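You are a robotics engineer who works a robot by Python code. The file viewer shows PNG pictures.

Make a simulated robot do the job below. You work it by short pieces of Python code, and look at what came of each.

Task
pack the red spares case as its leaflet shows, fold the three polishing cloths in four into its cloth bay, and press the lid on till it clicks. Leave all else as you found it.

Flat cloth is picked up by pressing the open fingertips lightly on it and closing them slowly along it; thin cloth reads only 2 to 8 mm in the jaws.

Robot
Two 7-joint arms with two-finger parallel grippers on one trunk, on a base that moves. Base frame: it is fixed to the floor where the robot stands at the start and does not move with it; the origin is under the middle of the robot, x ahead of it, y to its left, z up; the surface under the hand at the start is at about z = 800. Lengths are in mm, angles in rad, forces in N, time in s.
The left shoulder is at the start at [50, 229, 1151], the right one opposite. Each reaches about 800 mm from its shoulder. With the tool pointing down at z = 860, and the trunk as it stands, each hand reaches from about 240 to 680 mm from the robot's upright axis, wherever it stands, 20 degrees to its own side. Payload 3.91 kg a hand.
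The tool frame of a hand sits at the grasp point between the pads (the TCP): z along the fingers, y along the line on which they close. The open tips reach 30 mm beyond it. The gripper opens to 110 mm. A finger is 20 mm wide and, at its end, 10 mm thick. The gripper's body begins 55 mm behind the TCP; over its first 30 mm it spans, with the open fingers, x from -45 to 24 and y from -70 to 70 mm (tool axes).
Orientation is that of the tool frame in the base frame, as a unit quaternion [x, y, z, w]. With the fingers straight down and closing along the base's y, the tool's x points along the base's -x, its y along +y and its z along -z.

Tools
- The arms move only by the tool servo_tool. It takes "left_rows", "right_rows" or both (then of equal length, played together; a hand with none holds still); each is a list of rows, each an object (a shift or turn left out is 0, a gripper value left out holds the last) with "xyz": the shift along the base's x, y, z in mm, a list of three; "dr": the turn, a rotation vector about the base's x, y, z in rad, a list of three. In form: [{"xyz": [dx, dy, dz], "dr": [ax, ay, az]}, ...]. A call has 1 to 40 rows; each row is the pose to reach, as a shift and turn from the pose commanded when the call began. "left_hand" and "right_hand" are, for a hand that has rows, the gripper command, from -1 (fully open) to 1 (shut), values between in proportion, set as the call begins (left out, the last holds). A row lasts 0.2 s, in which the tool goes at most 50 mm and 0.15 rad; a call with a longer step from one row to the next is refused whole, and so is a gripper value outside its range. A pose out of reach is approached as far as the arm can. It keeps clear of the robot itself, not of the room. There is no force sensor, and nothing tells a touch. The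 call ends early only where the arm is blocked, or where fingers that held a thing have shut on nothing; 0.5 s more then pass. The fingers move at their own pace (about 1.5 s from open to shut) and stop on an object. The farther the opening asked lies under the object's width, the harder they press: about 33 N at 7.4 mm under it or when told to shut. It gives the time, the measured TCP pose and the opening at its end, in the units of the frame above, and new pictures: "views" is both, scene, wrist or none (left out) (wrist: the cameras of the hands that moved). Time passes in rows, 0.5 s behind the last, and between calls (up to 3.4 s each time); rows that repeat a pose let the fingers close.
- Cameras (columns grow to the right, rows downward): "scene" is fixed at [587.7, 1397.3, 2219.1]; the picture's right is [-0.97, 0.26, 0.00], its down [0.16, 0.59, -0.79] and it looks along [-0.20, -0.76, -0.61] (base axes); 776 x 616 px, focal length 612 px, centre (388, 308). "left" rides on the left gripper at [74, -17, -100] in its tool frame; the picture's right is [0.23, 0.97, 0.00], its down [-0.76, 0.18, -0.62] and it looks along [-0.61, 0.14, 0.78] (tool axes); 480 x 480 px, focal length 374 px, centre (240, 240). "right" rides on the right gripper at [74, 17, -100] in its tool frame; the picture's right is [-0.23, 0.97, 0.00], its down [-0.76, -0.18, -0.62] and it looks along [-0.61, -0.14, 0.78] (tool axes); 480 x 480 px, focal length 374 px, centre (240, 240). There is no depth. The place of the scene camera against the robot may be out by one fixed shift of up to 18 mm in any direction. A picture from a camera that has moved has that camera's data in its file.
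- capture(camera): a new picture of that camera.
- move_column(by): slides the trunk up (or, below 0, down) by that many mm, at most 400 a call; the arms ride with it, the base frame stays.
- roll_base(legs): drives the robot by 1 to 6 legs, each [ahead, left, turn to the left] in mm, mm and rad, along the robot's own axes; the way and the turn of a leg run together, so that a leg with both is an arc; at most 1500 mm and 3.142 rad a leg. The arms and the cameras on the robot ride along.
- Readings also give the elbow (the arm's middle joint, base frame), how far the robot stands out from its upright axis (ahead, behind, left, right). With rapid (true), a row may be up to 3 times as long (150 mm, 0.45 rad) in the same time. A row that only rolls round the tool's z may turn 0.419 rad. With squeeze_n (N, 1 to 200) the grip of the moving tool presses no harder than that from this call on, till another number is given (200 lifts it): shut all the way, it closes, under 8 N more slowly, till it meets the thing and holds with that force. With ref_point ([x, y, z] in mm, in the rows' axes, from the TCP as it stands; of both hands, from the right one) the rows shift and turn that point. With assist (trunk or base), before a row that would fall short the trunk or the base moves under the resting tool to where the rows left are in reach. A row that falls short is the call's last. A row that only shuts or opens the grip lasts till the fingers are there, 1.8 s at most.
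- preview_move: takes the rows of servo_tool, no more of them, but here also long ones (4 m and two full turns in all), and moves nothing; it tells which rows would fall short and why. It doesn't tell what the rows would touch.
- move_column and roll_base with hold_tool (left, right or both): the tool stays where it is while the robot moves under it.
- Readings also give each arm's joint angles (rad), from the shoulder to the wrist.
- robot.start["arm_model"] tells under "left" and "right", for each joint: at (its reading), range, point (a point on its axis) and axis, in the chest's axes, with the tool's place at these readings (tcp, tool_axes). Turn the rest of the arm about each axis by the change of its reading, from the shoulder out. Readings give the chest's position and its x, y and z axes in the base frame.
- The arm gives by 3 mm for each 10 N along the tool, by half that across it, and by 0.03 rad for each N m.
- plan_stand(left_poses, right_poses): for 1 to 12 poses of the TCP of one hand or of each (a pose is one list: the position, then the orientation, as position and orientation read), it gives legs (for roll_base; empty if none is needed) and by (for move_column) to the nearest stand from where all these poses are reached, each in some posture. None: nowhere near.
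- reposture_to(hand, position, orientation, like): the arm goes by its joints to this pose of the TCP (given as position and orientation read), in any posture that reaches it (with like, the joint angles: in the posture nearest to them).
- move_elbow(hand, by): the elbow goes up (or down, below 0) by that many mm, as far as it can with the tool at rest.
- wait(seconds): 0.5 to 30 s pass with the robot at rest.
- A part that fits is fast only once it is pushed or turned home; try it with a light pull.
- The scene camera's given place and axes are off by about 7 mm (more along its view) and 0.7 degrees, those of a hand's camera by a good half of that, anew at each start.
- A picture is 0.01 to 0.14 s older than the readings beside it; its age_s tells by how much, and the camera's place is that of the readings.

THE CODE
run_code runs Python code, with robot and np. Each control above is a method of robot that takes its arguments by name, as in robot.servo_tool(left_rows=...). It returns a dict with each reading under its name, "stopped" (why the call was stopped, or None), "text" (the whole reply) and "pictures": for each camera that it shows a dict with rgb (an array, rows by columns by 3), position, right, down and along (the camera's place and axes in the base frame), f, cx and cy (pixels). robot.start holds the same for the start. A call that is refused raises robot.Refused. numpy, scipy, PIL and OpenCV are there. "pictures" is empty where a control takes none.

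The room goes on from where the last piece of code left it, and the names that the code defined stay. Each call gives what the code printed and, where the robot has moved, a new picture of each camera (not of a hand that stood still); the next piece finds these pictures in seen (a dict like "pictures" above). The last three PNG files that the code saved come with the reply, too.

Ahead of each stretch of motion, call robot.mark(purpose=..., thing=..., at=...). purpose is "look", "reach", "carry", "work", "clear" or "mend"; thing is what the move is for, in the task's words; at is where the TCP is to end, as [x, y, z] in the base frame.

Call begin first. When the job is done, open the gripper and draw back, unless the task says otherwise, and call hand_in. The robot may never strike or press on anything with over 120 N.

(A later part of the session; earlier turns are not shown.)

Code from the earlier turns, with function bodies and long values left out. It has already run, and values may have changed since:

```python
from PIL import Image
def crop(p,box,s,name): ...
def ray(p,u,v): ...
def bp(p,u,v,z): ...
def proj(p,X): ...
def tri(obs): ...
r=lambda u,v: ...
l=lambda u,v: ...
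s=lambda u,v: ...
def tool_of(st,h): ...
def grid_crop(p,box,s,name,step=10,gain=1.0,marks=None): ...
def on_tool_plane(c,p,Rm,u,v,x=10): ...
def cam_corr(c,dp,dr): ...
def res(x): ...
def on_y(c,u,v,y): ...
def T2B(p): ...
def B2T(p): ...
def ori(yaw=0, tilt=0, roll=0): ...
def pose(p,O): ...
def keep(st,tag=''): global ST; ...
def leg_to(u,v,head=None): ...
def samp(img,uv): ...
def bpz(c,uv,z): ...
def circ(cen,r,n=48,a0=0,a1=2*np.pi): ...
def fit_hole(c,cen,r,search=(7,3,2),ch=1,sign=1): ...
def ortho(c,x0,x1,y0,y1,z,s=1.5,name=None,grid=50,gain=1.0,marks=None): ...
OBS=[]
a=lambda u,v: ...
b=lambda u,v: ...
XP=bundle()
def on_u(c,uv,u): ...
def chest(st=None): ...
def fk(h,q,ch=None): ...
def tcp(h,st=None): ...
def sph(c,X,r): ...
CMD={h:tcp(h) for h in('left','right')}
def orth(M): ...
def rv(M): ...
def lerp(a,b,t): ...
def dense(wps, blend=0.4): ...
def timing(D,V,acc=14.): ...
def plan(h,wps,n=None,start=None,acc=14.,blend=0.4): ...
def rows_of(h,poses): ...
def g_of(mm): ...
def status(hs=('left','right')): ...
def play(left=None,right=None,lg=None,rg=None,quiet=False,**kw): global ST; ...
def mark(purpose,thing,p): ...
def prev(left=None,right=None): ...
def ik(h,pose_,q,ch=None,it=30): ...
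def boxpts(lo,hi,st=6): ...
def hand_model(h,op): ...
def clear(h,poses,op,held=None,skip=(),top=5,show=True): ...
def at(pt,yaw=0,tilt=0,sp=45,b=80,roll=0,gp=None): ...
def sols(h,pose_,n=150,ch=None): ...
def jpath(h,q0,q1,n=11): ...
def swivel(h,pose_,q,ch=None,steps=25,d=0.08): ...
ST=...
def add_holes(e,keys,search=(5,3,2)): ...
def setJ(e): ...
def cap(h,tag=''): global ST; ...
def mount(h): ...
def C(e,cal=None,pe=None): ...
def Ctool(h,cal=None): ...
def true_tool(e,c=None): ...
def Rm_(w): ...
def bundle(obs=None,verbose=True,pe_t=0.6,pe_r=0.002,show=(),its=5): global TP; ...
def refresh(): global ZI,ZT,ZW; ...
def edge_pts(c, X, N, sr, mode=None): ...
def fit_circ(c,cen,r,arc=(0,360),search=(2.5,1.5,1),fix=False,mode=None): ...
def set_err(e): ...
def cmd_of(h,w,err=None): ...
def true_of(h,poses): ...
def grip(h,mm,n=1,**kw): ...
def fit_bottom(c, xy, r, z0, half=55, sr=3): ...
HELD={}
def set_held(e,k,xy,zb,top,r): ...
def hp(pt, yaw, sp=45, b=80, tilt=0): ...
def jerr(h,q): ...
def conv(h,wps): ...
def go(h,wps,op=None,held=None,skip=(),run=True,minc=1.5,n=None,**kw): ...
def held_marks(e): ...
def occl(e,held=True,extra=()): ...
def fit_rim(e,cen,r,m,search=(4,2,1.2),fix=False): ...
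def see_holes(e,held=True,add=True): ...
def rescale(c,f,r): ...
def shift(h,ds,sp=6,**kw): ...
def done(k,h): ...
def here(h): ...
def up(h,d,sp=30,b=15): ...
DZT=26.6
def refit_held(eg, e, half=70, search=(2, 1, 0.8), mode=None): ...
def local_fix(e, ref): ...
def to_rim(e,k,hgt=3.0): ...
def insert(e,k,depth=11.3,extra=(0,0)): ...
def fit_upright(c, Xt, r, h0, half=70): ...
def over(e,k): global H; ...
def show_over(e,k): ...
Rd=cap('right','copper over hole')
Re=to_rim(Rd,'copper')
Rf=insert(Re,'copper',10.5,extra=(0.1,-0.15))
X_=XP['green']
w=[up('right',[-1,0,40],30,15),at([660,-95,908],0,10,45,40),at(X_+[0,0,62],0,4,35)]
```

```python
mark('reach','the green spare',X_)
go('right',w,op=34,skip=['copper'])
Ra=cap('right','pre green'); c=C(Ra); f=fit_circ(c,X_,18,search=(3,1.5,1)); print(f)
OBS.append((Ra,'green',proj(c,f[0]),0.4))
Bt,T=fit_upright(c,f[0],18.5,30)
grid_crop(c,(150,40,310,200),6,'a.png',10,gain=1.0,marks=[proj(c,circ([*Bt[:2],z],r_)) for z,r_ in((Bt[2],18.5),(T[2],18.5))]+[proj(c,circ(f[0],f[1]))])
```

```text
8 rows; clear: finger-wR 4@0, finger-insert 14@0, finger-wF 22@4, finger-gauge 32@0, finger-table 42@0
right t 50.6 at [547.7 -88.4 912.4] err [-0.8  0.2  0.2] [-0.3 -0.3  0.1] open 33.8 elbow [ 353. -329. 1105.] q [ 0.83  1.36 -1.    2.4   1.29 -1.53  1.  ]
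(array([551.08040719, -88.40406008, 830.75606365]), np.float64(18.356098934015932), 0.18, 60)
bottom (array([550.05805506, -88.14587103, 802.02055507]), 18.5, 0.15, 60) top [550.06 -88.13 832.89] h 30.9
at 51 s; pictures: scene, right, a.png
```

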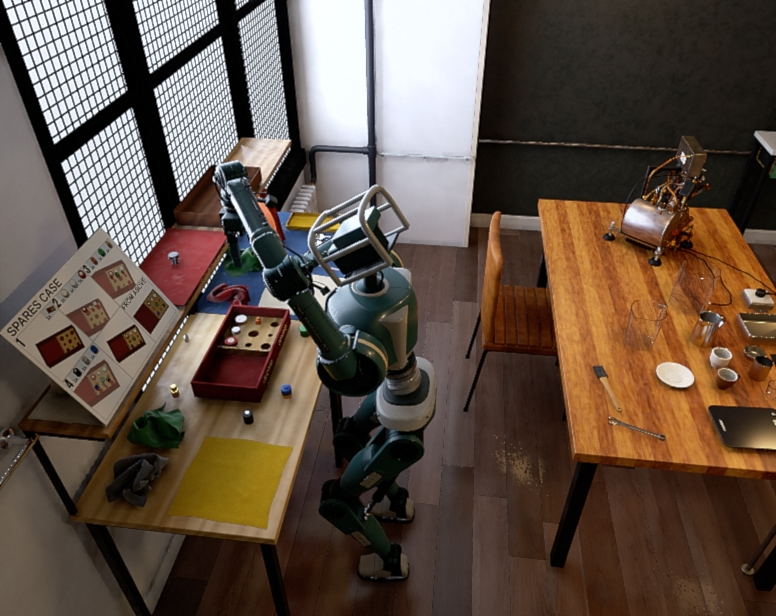

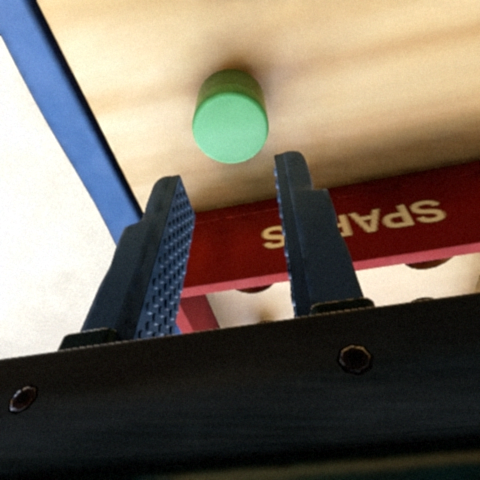

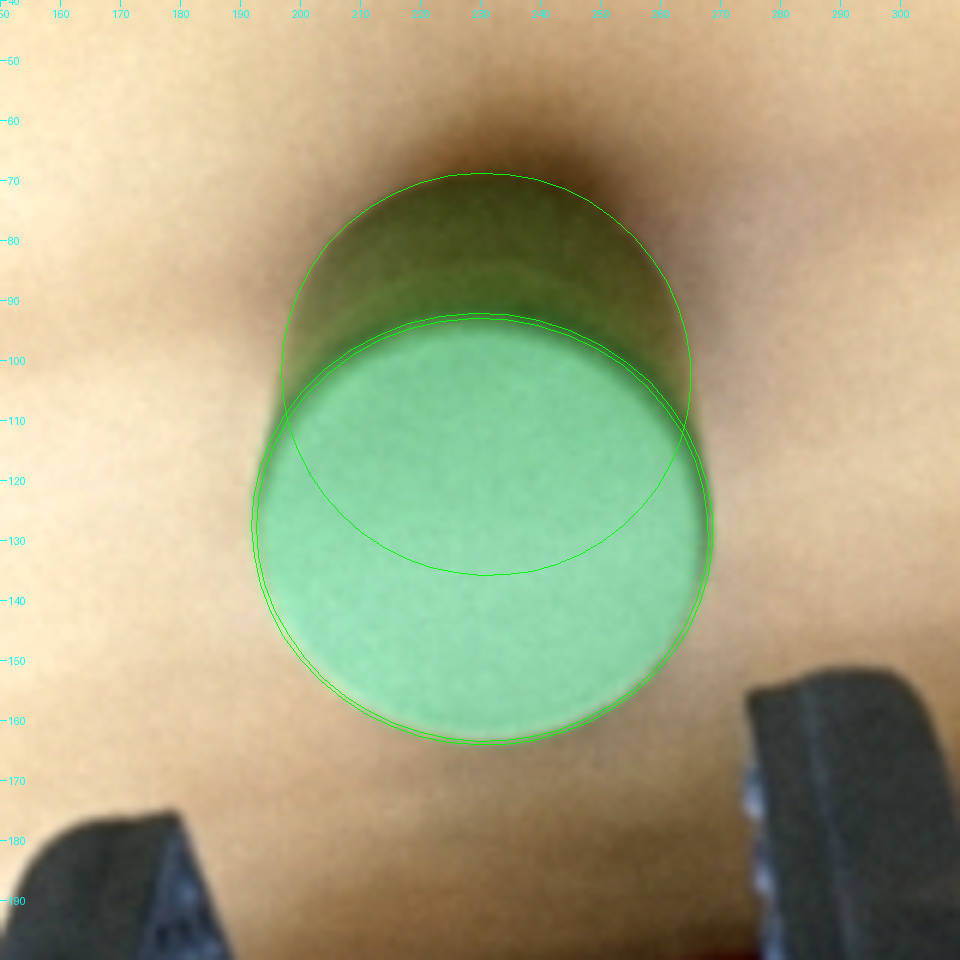

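```python
set_err(Ra); gp=np.r_[Bt[:2]+[0.3,0],Bt[2]+27]
go('right',[at(gp+[0,0,25],0,4,22),at(gp,0,4,15)],op=54,skip=['green'])
Rb=cap('right','at green'); c=C(Rb); f=fit_circ(c,T-[0,0,1],18.3,search=(2,1)); print(f); OBS.append((Rb,'green',proj(c,f[0]),0.4))
t=true_tool(Rb); d_=t[1].T@(f[0]-t[0]); print('in tool',d_); assert abs(d_[1])<2.5 and abs(d_[0])<4
grip('right',0,squeeze_n=20)
Rc=cap('right','green held'); bundle(verbose=False,show=['green']); refresh()
Rc['pe']=Rb['pe'].copy(); c=C(Rc); f=fit_circ(c,XP['green'],18.2,search=(1.5,1)); r_=(ST['right_opening']+1.7)/2; print(f,r_)
Bt,T=fit_upright(c,f[0],r_,30)
set_held(Rc,'green',Bt[:2],Bt[2],T[2],r_); set_err(Rc)
grid_crop(c,(150,100,320,270),6,'a.png',10,gain=1.0,marks=held_marks(Rc)[0])
```

```text
5 rows; clear: finger-table 18@4, body-wF 42@4, body-wR 42@4, finger-wF 53@3, finger-wR 54@3
right t 51.9 at [551.  -90.  847.3] err [-0.3  0.4 -0.3] [-0.2  0.1 -0.1] open 53.6 elbow [ 357. -326. 1088.] q [ 0.76  1.32 -1.15  2.31  1.12 -1.39  1.  ]
(array([550.74319379, -88.17080999, 831.88886931]), np.float64(18.54840282772964), 0.16, 60)
in tool [-0.05713553 -0.2525969  13.7316196 ]
right t 53.1 at [551.  -90.  847.3] err [-0.3  0.4 -0.3] [-0.2  0.1 -0.1] open 36.0 elbow [ 357. -326. 1088.] q [ 0.76  1.32 -1.15  2.31  1.12 -1.39  1.  ]
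chi2 92.8 217 tip [ 9.5  0.9 27.7]
green [549.2 -86.7 833.6] 1.5
(array([549.09315285, -86.45612488, 833.58768876]), np.float64(18.206835635562214), 0.2, 60) 18.85
bottom (array([549.95920695, -86.54388619, 802.30578589]), 18.85, 0.08, 60) top [549.93 -86.67 832.44] h 30.1
held green bottom in tool [ 2.24  0.02 43.29] h 30.1
at 53 s; pictures: scene, right, a.png
```

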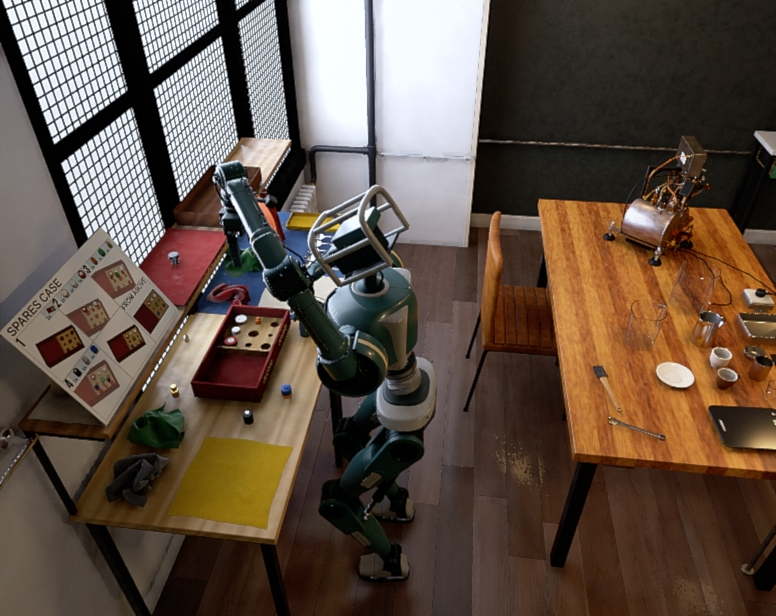

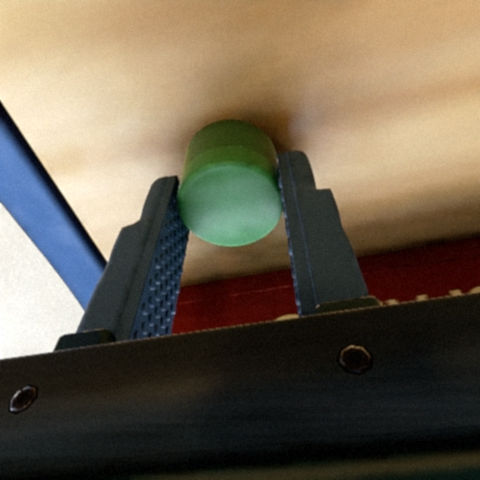

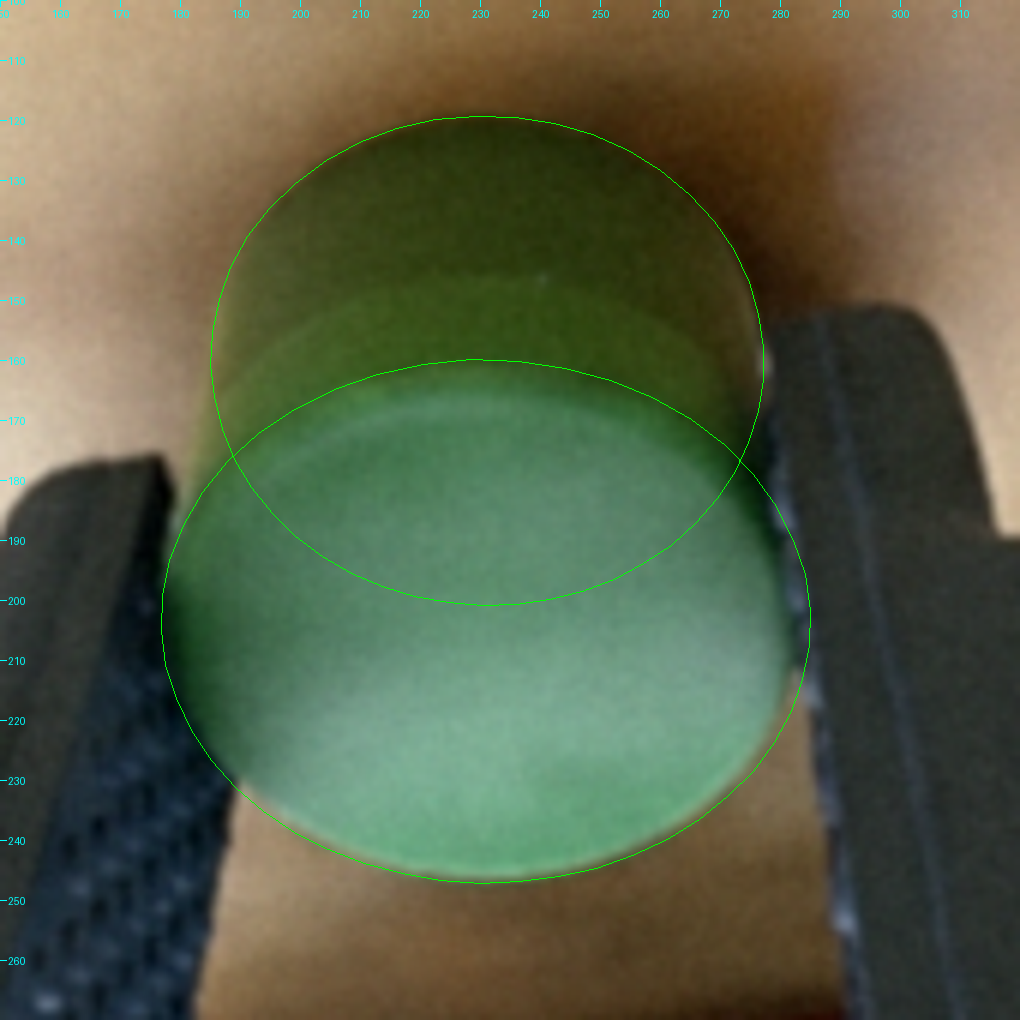

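```python
xy=Bt[:2]; H=XP['h_green']
w=[hp([xy[0]+3,xy[1],835],0,35,20),hp([xy[0]+25,xy[1]+8,893],0,42,30,tilt=2),hp([H[0]-20,H[1]-5,890],0,42,35,tilt=3),hp(H+[0,0,26],0,25)]
mark('carry','the green spare',hp(H+[0,0,-10],0)[0])
go('right',w,held=HELD['pts'],skip=['green','table'],minc=6)
Rd=cap('right','green over hole')
over(Rd,'green'); B0=HELD['B'].copy(); refit_held(Rc,Rd); HELD['B']=(HELD['B']+B0)/2; show_over(Rd,'green')
```

```text
9 rows; clear: held-wF 20@4, held-insert 26@8, finger-copper 30@8, held-white 31@8, held-copper 32@8
right t 55.4 at [723.5 -43.9 900.2] err [ 0.5  0.2 -0.3] [-0.2  0.3  0.1] open 36.0 elbow [ 488. -243. 1053.] q [ 1.08  0.82 -1.09  1.71  1.21 -1.67  0.79]
 hole brass [ 0.1 -0.2  0. ] r 12.19 res 0.07 seen 1.0
 hole green [-0.  -0.3  0. ] r 19.05 res 0.06 seen 0.48
 hole black [ 0.3 -0.   0. ] r 16.11 res 0.08 seen 0.52
chi2 93.6 223 tip [ 9.6  1.  27.8]
h_green [722.  -39.9 828.6] 0.6
bottom (array([549.83747893, -86.91170895, 802.00539535]), 18.85, 0.15, 60)
held green bottom in tool [ 2.28 -0.28 43.51] h 30.1
offset [ 0.7  -0.48 26.15] [0.002 0.001 1.   ]
at 55 s; pictures: scene, right, a.png
```

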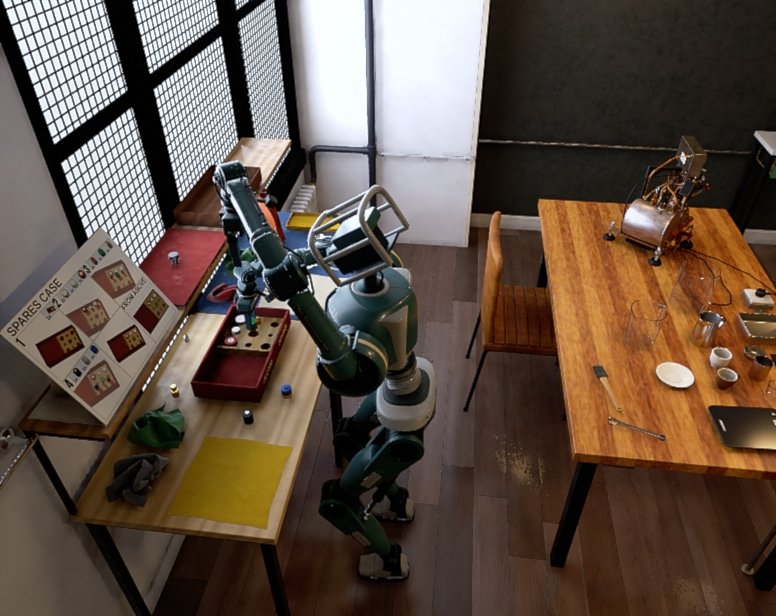

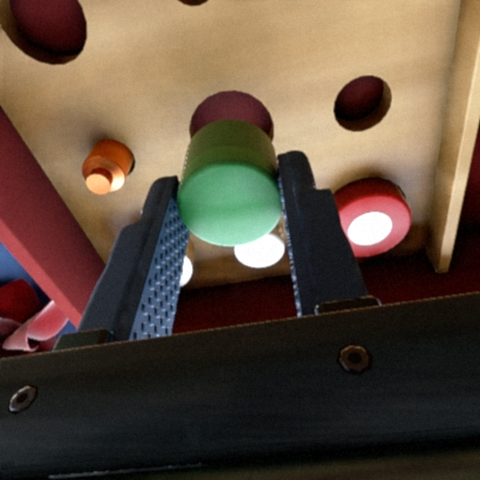

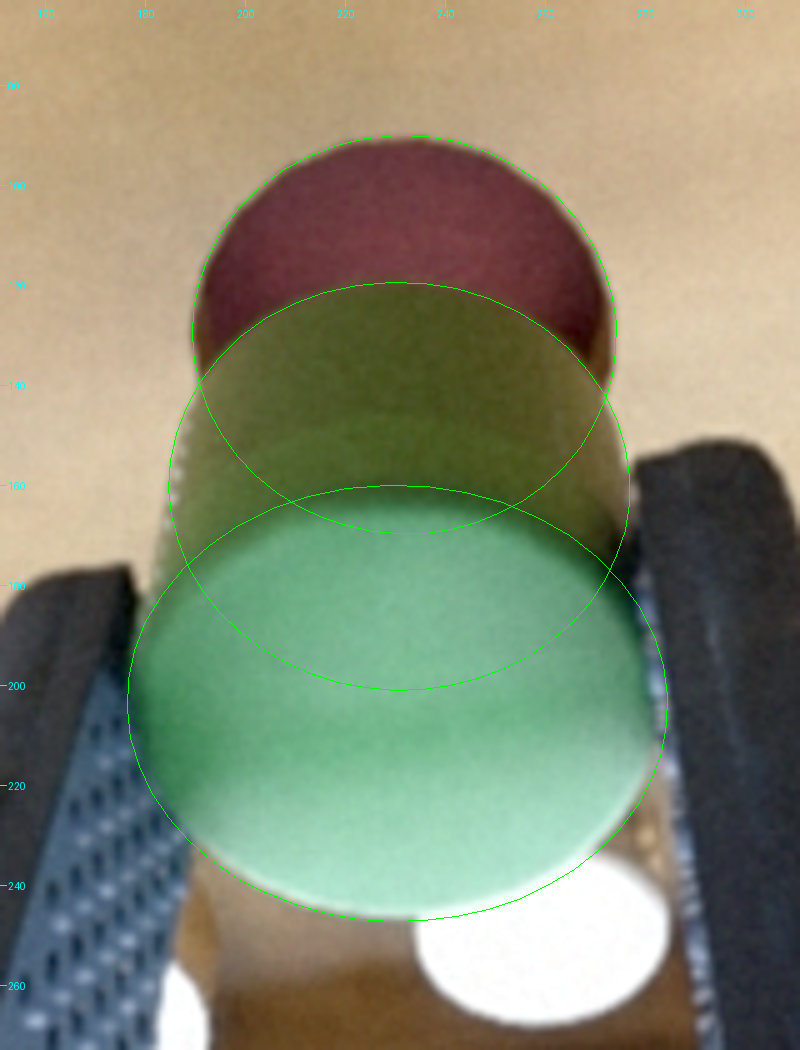

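```python
HELD['B'][0]+=0.2
Re=to_rim(Rd,'green'); import shutil; shutil.copy('a.png','b.png')
d_=held_marks(Re)[1]-XP['h_green']; assert np.abs(d_[:2]).max()<1.2
Rf=insert(Re,'green',11)
```

```text
right t 56.2 at [722.9 -42.6 877.1] err [ 0.4  1.1 -0.3] [-0.2  0.3  0.1] open 36.0 elbow [ 486. -241. 1044.] q [ 1.04  0.81 -1.1   1.69  1.18 -1.62  0.78]
 hole brass [0.3 0.1 0. ] r 12.25 res 0.06 seen 1.0
 hole steel [-0.2  0.1  0. ] r 9.18 res 0.05 seen 0.38
 hole black [-0.  -0.1  0. ] r 16.44 res 0.07 seen 0.44
offset [-0.3   0.82  3.15]
right t 57.5 at [723.4 -44.6 862.9] err [ 0.6 -0.2 -0.3] [-0.2  0.2  0.1] open 36.0 elbow [ 482. -241. 1039.] q [ 1.01  0.81 -1.11  1.68  1.16 -1.59  0.78]
 hole brass [ 0.  -0.1  0. ] r 12.29 res 0.07 seen 1.0
 hole steel [-0.2 -0.1  0. ] r 8.99 res 0.07 seen 0.44
 hole black [-0.3 -0.3  0. ] r 16.53 res 0.06 seen 0.42
offset [  0.1   -1.07 -11.22]
at 58 s; pictures: scene, right, b.png, a.png
```

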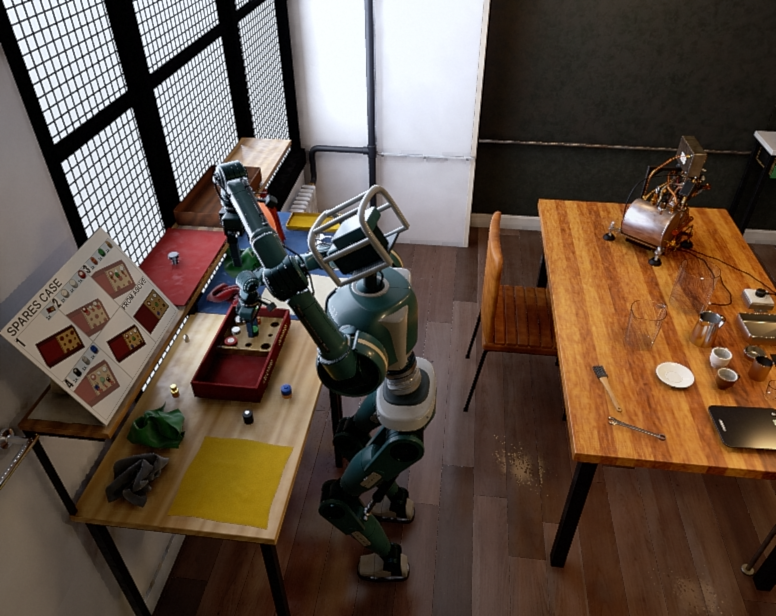

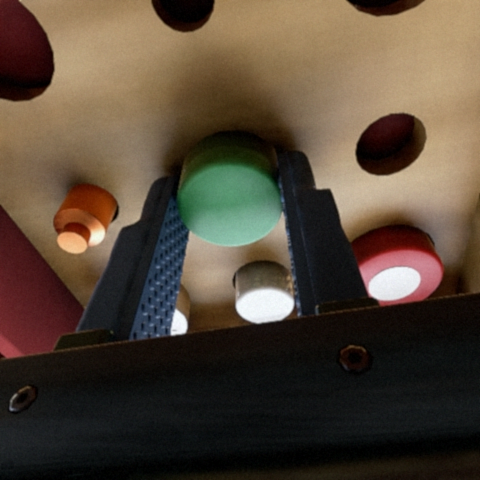

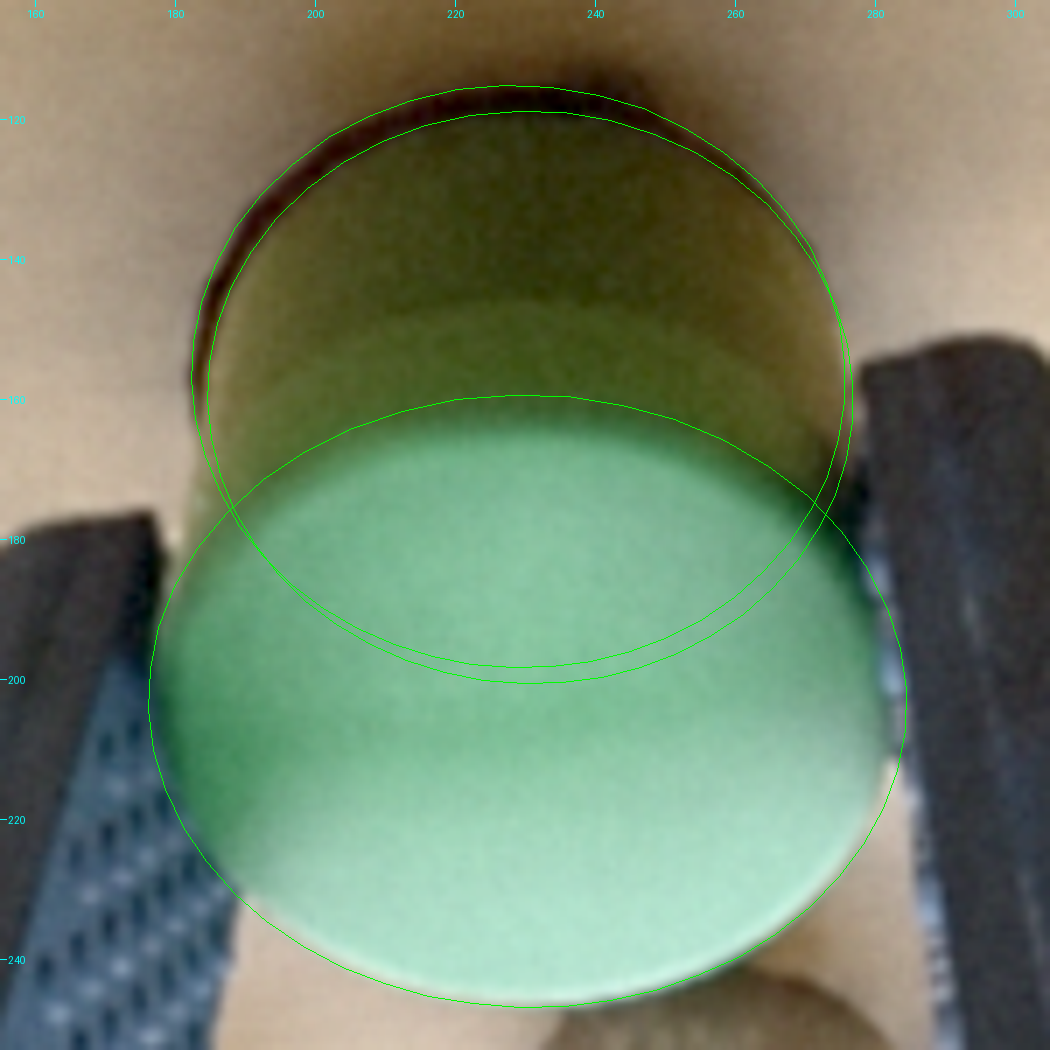

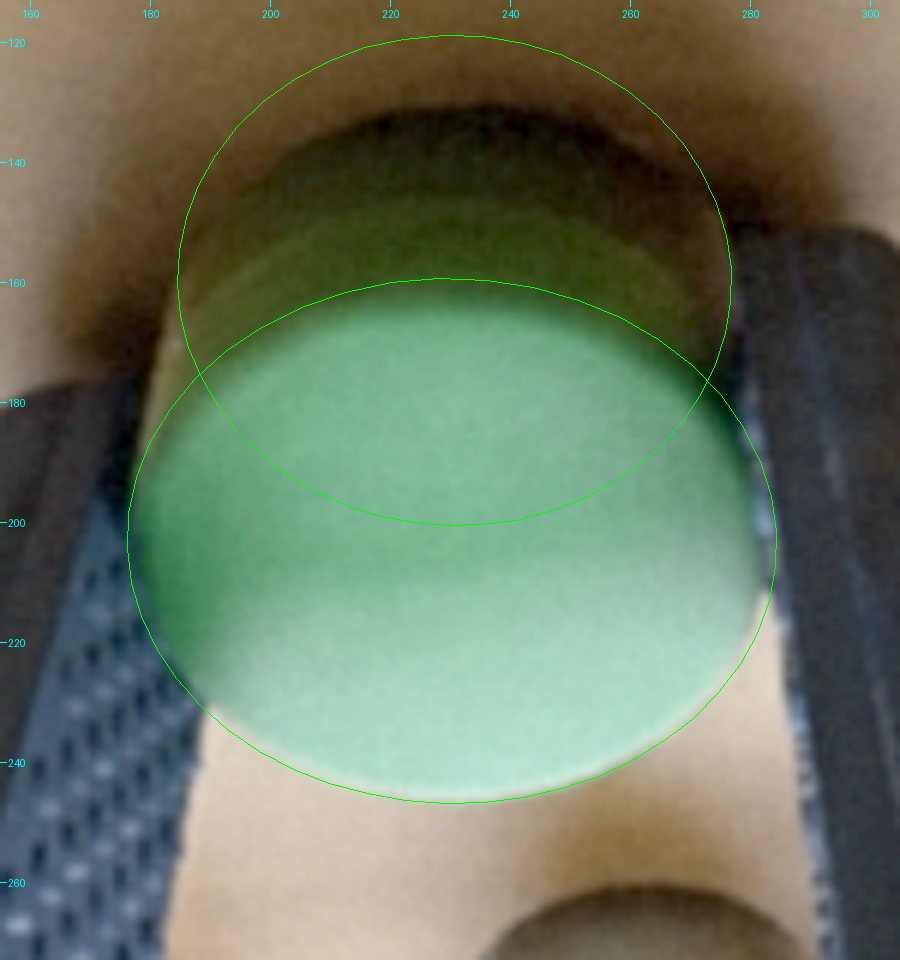

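```python
def insert(e,k,depth=11.3,extra=(0,0)):
    mk,B,ax=held_marks(e); er=tcp('right')[0]-CMD['right'][0]-[0.2,0.25,-0.1]; d=XP['h_'+k]-B+[*extra,0]+0.55*er; z=d[2]-depth
    shift('right',[[d[0],d[1],-1.2],[d[0],d[1],d[2]-0.5],[d[0],d[1],d[2]-4],[d[0],d[1],z+2.5],[d[0],d[1],z]])
    e2=cap('right',k+' in'); local_fix(e2,e); mk,B,ax=held_marks(e2); print('offset',(B-XP['h_'+k]).round(2)); c=C(e2)
    u=proj(c,B).astype(int); grid_crop(c,(u[0]-75,u[1]-50,u[0]+75,u[1]+110),6,'a.png',20,gain=1.4,marks=mk)
    return e2
mark('clear','the green spare',CMD['right'][0])
grip('right',45); done('green',30); set_err(Rf)
X_=XP['brass']
w=[up('right',[0,0,32],28,15),at([740,20,905],8,16,45,40),at(X_+[-16,-8,56],24,29,35)]
mark('reach','the brass spare',X_)
go('right',w,op=45,skip=['green'])
Ra=cap('right','pre brass'); c=C(Ra)
grid_crop(c,(160,10,300,170),7,'a.png',10,gain=1.0,marks=[proj(c,circ([*X_[:2],z],r_)) for z,r_ in((ZI-DZT,11.4),(X_[2],9))])
```

```text
right t 58.1 at [723.4 -44.6 862.9] err [ 0.6 -0.2 -0.3] [-0.2  0.2  0.1] open 45.0 elbow [ 482. -241. 1039.] q [ 1.01  0.81 -1.11  1.68  1.15 -1.59  0.78]
12 rows; clear: wrist-shelf 9@9, finger-insert 17@0, finger-copper 17@0, finger-wB 19@8, finger-wL 22@9
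right t 60.9 at [868.8 239.6 918.4] err [ 0.1  0.4 -0.4] [-0.1  0.1 -0. ] open 45.0 elbow [ 581.  -18. 1060.] q [ 1.25  0.03 -1.2   0.99  0.86 -1.23  0.51]
at 61 s; pictures: scene, right, a.png
```

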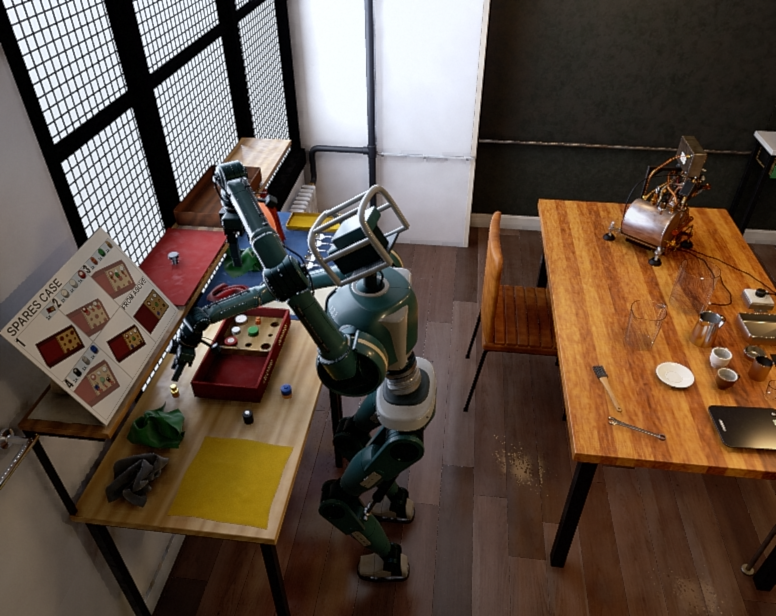

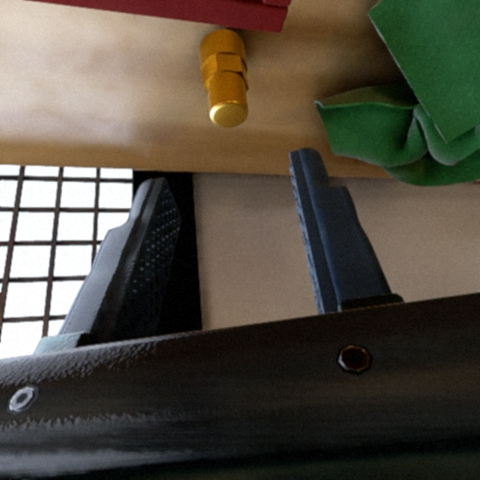

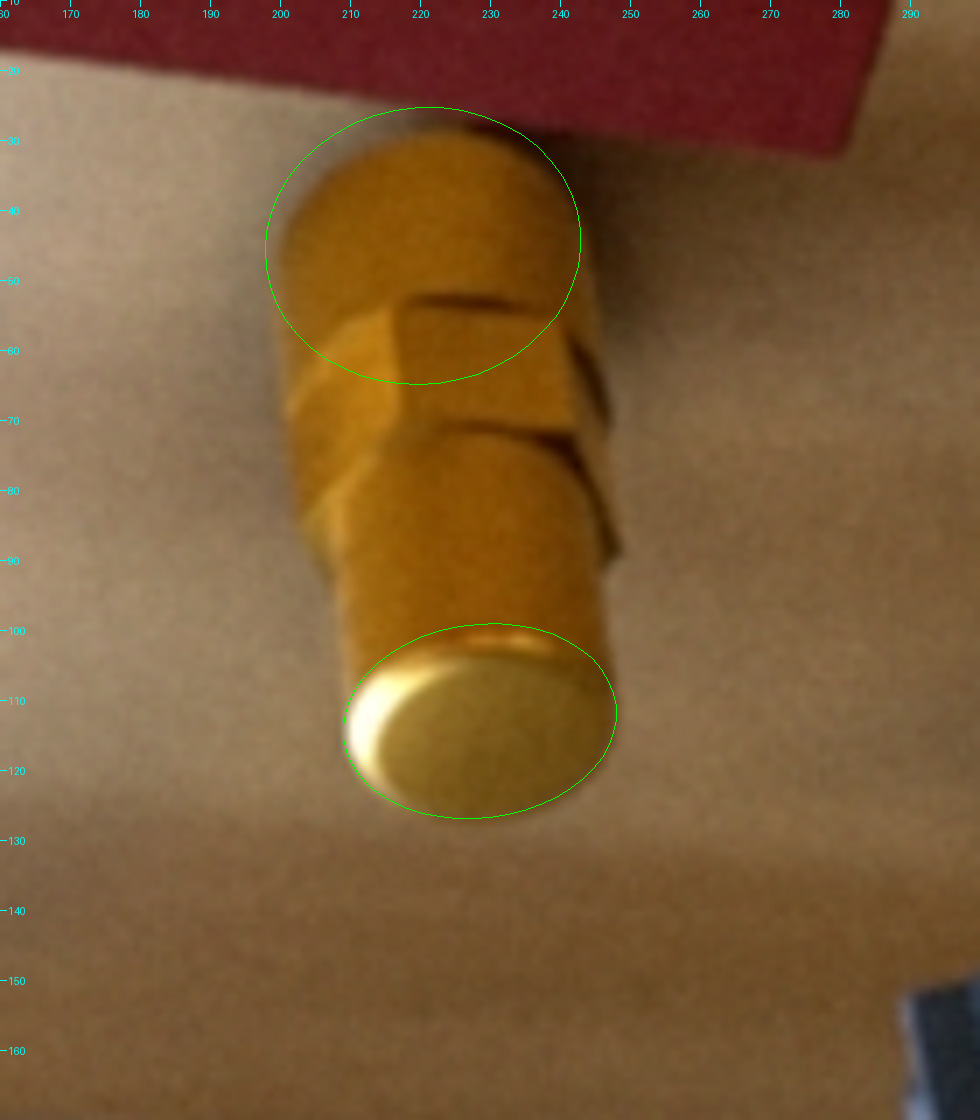

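```python
Bt,T=fit_upright(c,bpz(c,(229,114.5),846),11.4,44)
OBS.append((Ra,'caseBLt',np.array([280,33]),0.7))
set_err(Ra); gp=np.r_[Bt[:2],T[2]-3]
go('right',[at(gp+[-4,-2,25],24,26,25),at(gp,24,23,15)],op=36,skip=['brass'])
Rb=cap('right','at brass'); c=C(Rb)
t=true_tool(Rb); print('in tool',t[1].T@(T-t[0]))
grid_crop(c,(160,90,310,250),6,'a.png',20,gain=1.0,marks=[proj(c,circ(T,8.8)),proj(c,circ(Bt,11.4))])
```

```text
bottom (array([892.13308602, 255.46201801, 802.00539535]), 11.4, 0.17, 60) top [892.27 254.97 844.18] h 42.2
4 rows; clear: wrist-shelf 22@0, finger-table 28@3, body-wB 29@3, body-wL 29@3, finger-wB 32@3
right t 62.2 at [887.9 248.4 859.5] err [-0.   0.1  0.6] [ 0.3 -0.   0.1] open 36.4 elbow [ 571.   52. 1066.] q [ 1.25 -0.2  -1.17  0.48  0.92 -1.1   0.26]
in tool [-1.06230873 -0.4947578  15.2007207 ]
at 62 s; pictures: scene, right, a.png
```

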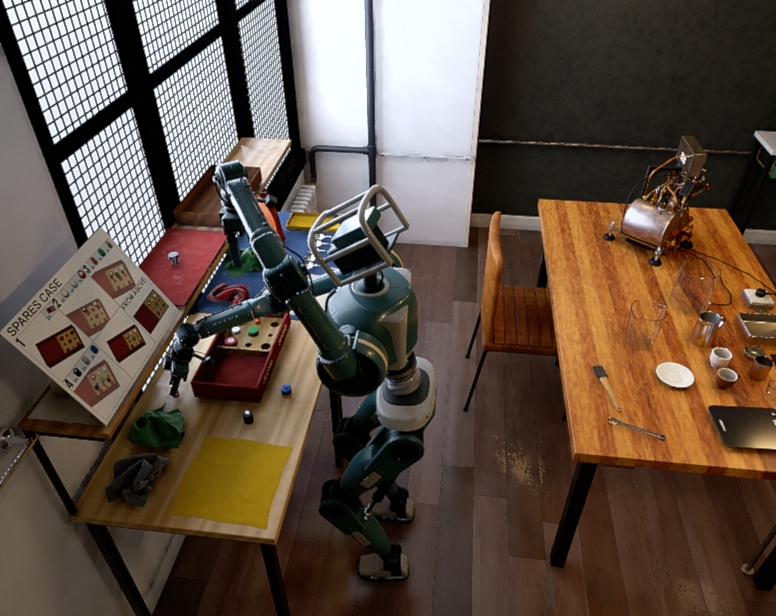

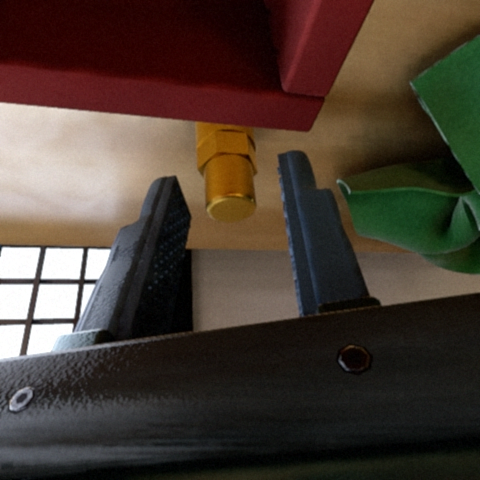

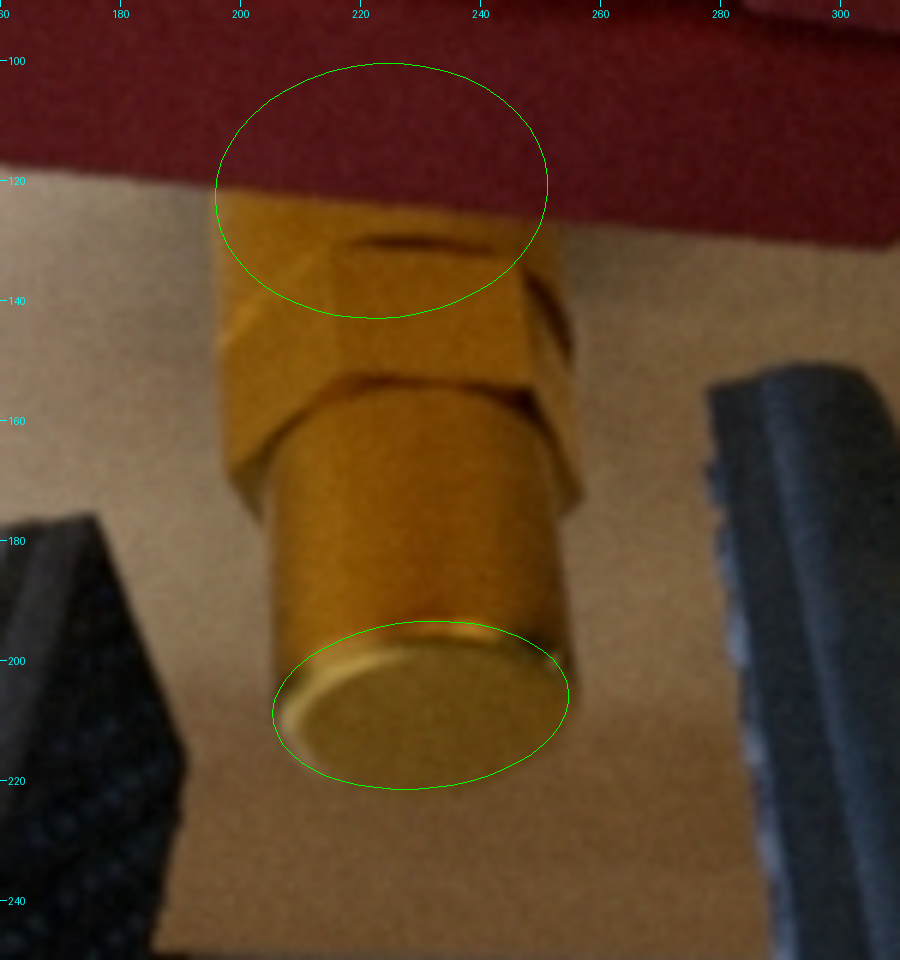

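```python
grip('right',0,squeeze_n=20)
Rc=cap('right','brass held'); c=C(Rc); t=true_tool(Rc)
xy=Bt[:2].copy(); yv=(t[1].T@(T-t[0]))[1]; xy-=yv*t[1][:2,1]
set_held(Rc,'brass',xy,Bt[2],Bt[2]+42.5,11.5); set_err(Rc)
H=XP['h_brass']
w=[hp([xy[0]-2,xy[1],826],24,30,15,tilt=3),hp([xy[0]-22,xy[1]-16,889],22,40,30,tilt=20),hp([790,170,891],12,45,40,tilt=11),hp([H[0]+5,H[1]+22,888],3,42,25,tilt=1),hp(H+[0,0,20],0,25)]
mark('carry','the brass spare',hp(H+[0,0,-10],0)[0])
go('right',w,held=HELD['pts'],skip=['brass','table'],minc=9)
Rd=cap('right','brass over hole')
over(Rd,'brass'); refit_held(Rc,Rd); show_over(Rd,'brass')
```

```text
right t 63.5 at [887.8 248.5 858.7] err [-0.   0.2 -0.2] [-0.2 -0.1  0.1] open 16.6 elbow [ 571.   53. 1066.] q [ 1.25 -0.2  -1.18  0.48  0.92 -1.11  0.26]
held brass bottom in tool [14.91  0.63 53.34] h 42.5
12 rows; clear: held-wB 17@4, held-insert 20@11, held-div 24@10, held-red 29@11, held-green 29@11
right t 66.4 at [716.9  15.2 905.6] err [ 0.2  0.1 -0.3] [-0.3  0.1  0.1] open 16.6 elbow [ 486. -236. 1036.] q [ 1.01  0.79 -1.13  1.98  0.86 -1.55  1.06]
 hole brass [-0.3 -0.2  0. ] r 12.1 res 0.07 seen 0.71
chi2 95.7 227 tip [ 9.6  1.  27.7]
h_brass [722.3  19.1 828.6] 0.2
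bottom (array([891.319238  , 253.75957513, 802.02854006]), 11.5, 0.3, 60)
held brass bottom in tool [16.22 -1.28 52.73] h 42.5
offset [-1.19 -1.96 20.14] [0.002 0.002 1.   ]
at 66 s; pictures: scene, right, a.png
```

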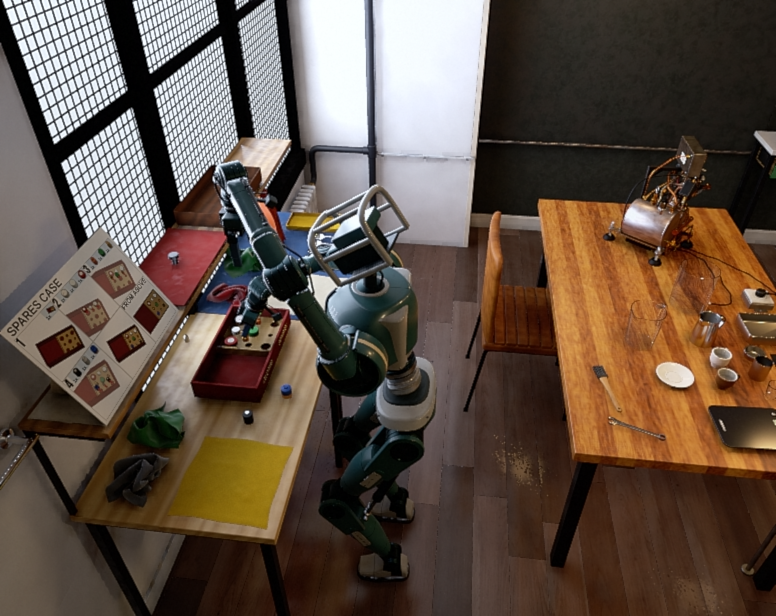

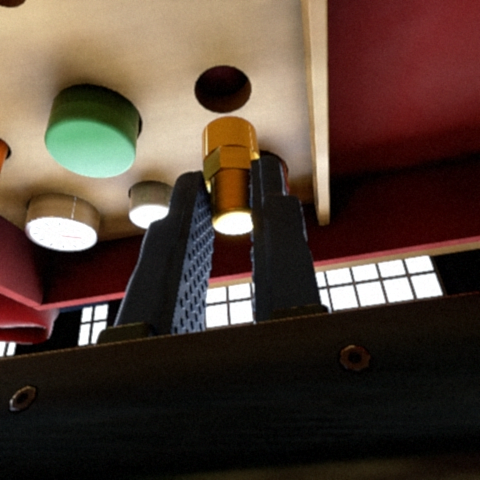

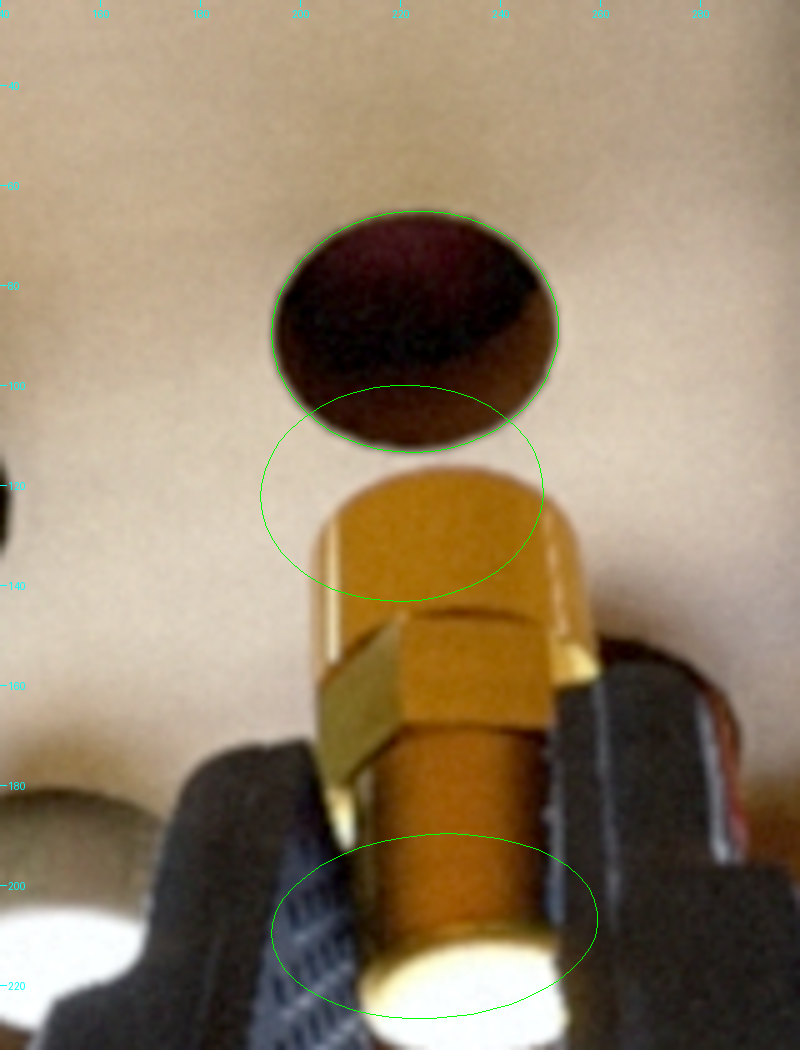

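```python
ims=[grid_crop(e,(170,90,300,260),5,None,10,gain=g_) for e,g_ in((Rb,1.4),(Rc,1.4),(Rd,1.0))]
I=Image.new('RGB',(650*3,850)); [I.paste(m,(650*i,0)) for i,m in enumerate(ims)]; I.save('a.png')
```

```text
at 66 s; pictures: a.png
```

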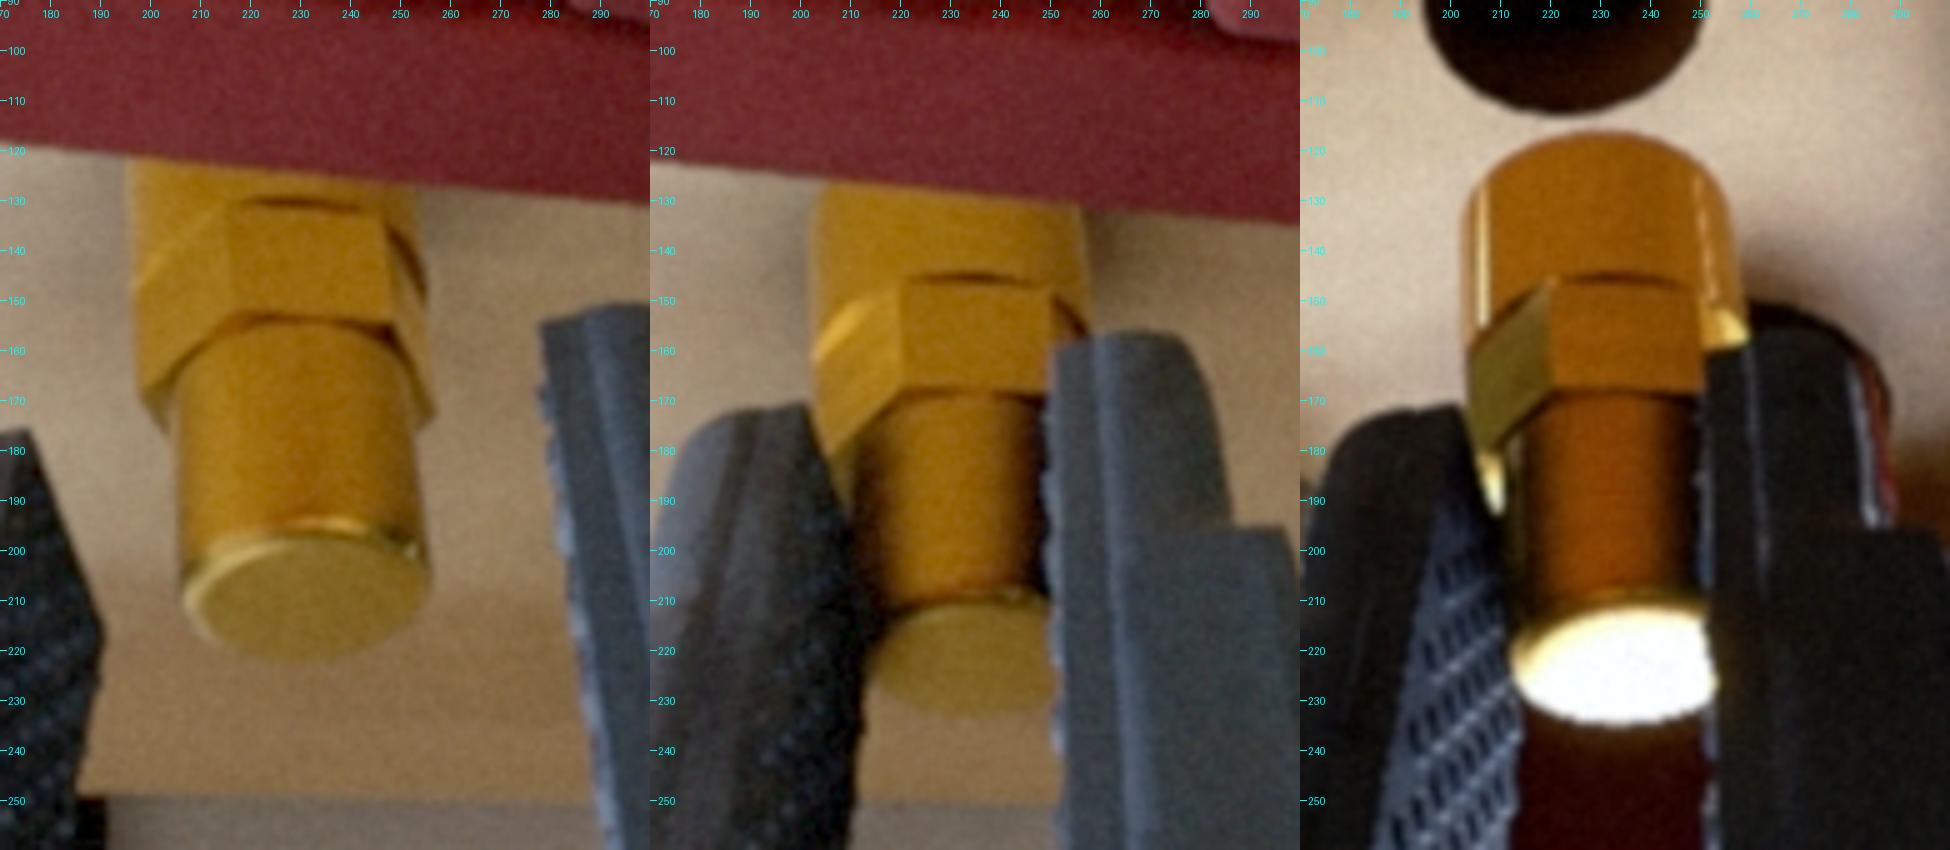

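```python
c=dict(C(Rc)); c['rgb']=Rd['rgb']; zt=ZI-DZT
b0=bpz(c,(229.5,137),zt); d=c['position']-b0; a0=np.degrees(np.arctan2(d[1],d[0]))
f=fit_circ(c,b0,11.4,(a0-80,a0+80),(2.5,1.2,.8),fix=True); print(f)
ft=fit_circ(c,bpz(c,(233.5,222),zt+42.8),7.6,search=(1.2,.8),mode=[-.3,-.4,-.3]); print(ft)
cb=C(Rb); fb=fit_circ(cb,bpz(cb,(231.5,209.5),zt+42.8),7.6,search=(1,.7)); print('before',fb,Bt)
set_held(Rc,'brass',f[0][:2],zt,zt+42.3,11.4)
c=C(Rd); mk,B,ax=held_marks(Rd); print(B-H)
grid_crop(c,(170,55,300,250),6,'a.png',10,marks=mk[:1]+[proj(c,circ(B+ax*42.3,8.8)),proj(c,circ(B+ax*16.5,11.4)),proj(c,circ(H,12.4))])
```

```text
(array([898.71745202, 258.69348123, 802.02854006]), 11.4, 0.08, 60)
(array([899.95737674, 257.92761899, 844.82854006]), np.float64(8.07855041959137), 0.19, 60)
before (array([892.14652938, 256.10285022, 844.82854006]), np.float64(8.149270619760957), 0.22, 60) [892.13308602 255.46201801 802.00539535]
held brass bottom in tool [ 8.16  0.21 56.16] h 42.3
[ 7.57538393 -0.47918912 20.12632692]
at 66 s; pictures: a.png
```

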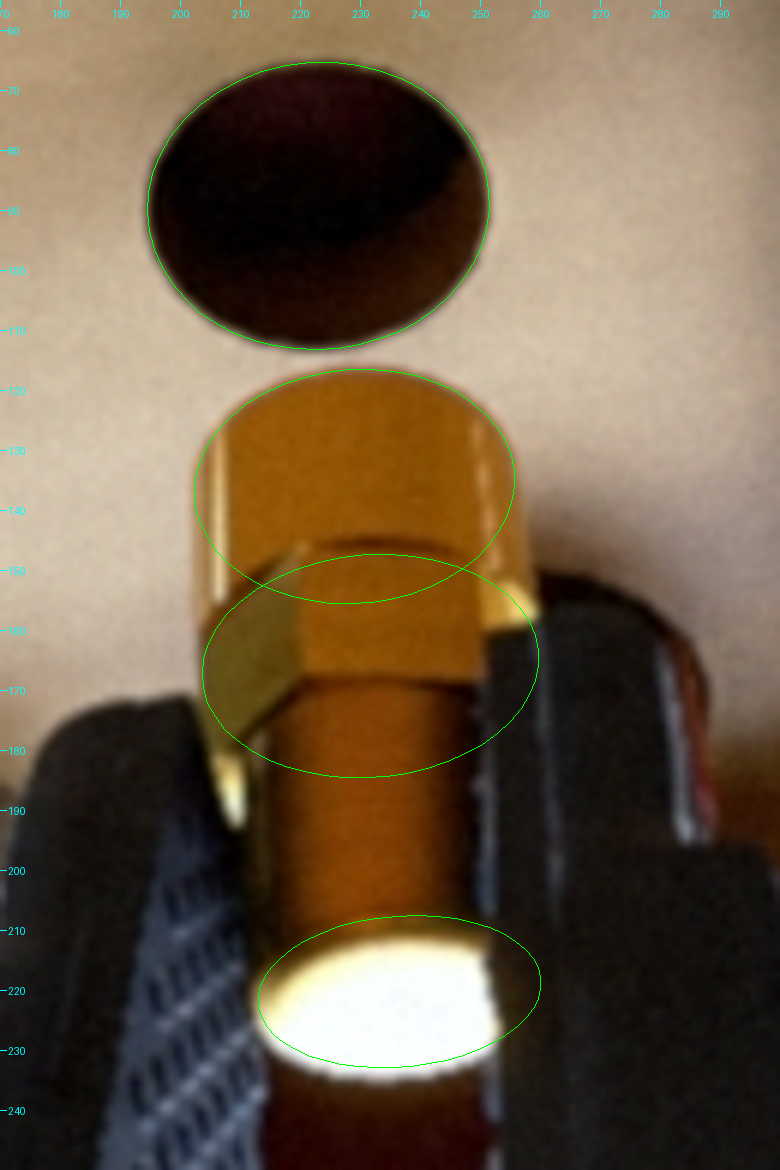

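```python
Re=to_rim(Rd,'brass')
```

```text
right t 67.4 at [709.1  15.6 889. ] err [-0.   0.   0.2] [-0.3 -0.   0.1] open 16.6 elbow [ 481. -239. 1032.] q [ 0.99  0.8  -1.17  2.    0.84 -1.52  1.09]
 hole blue [-0.5  0.2  0. ] r 18.1 res 0.08 seen 0.39
 hole steel [-0.2  0.2  0. ] r 8.73 res 0.07 seen 0.5
offset [ 0.23 -0.04  3.5 ]
at 67 s; pictures: scene, right, a.png
```

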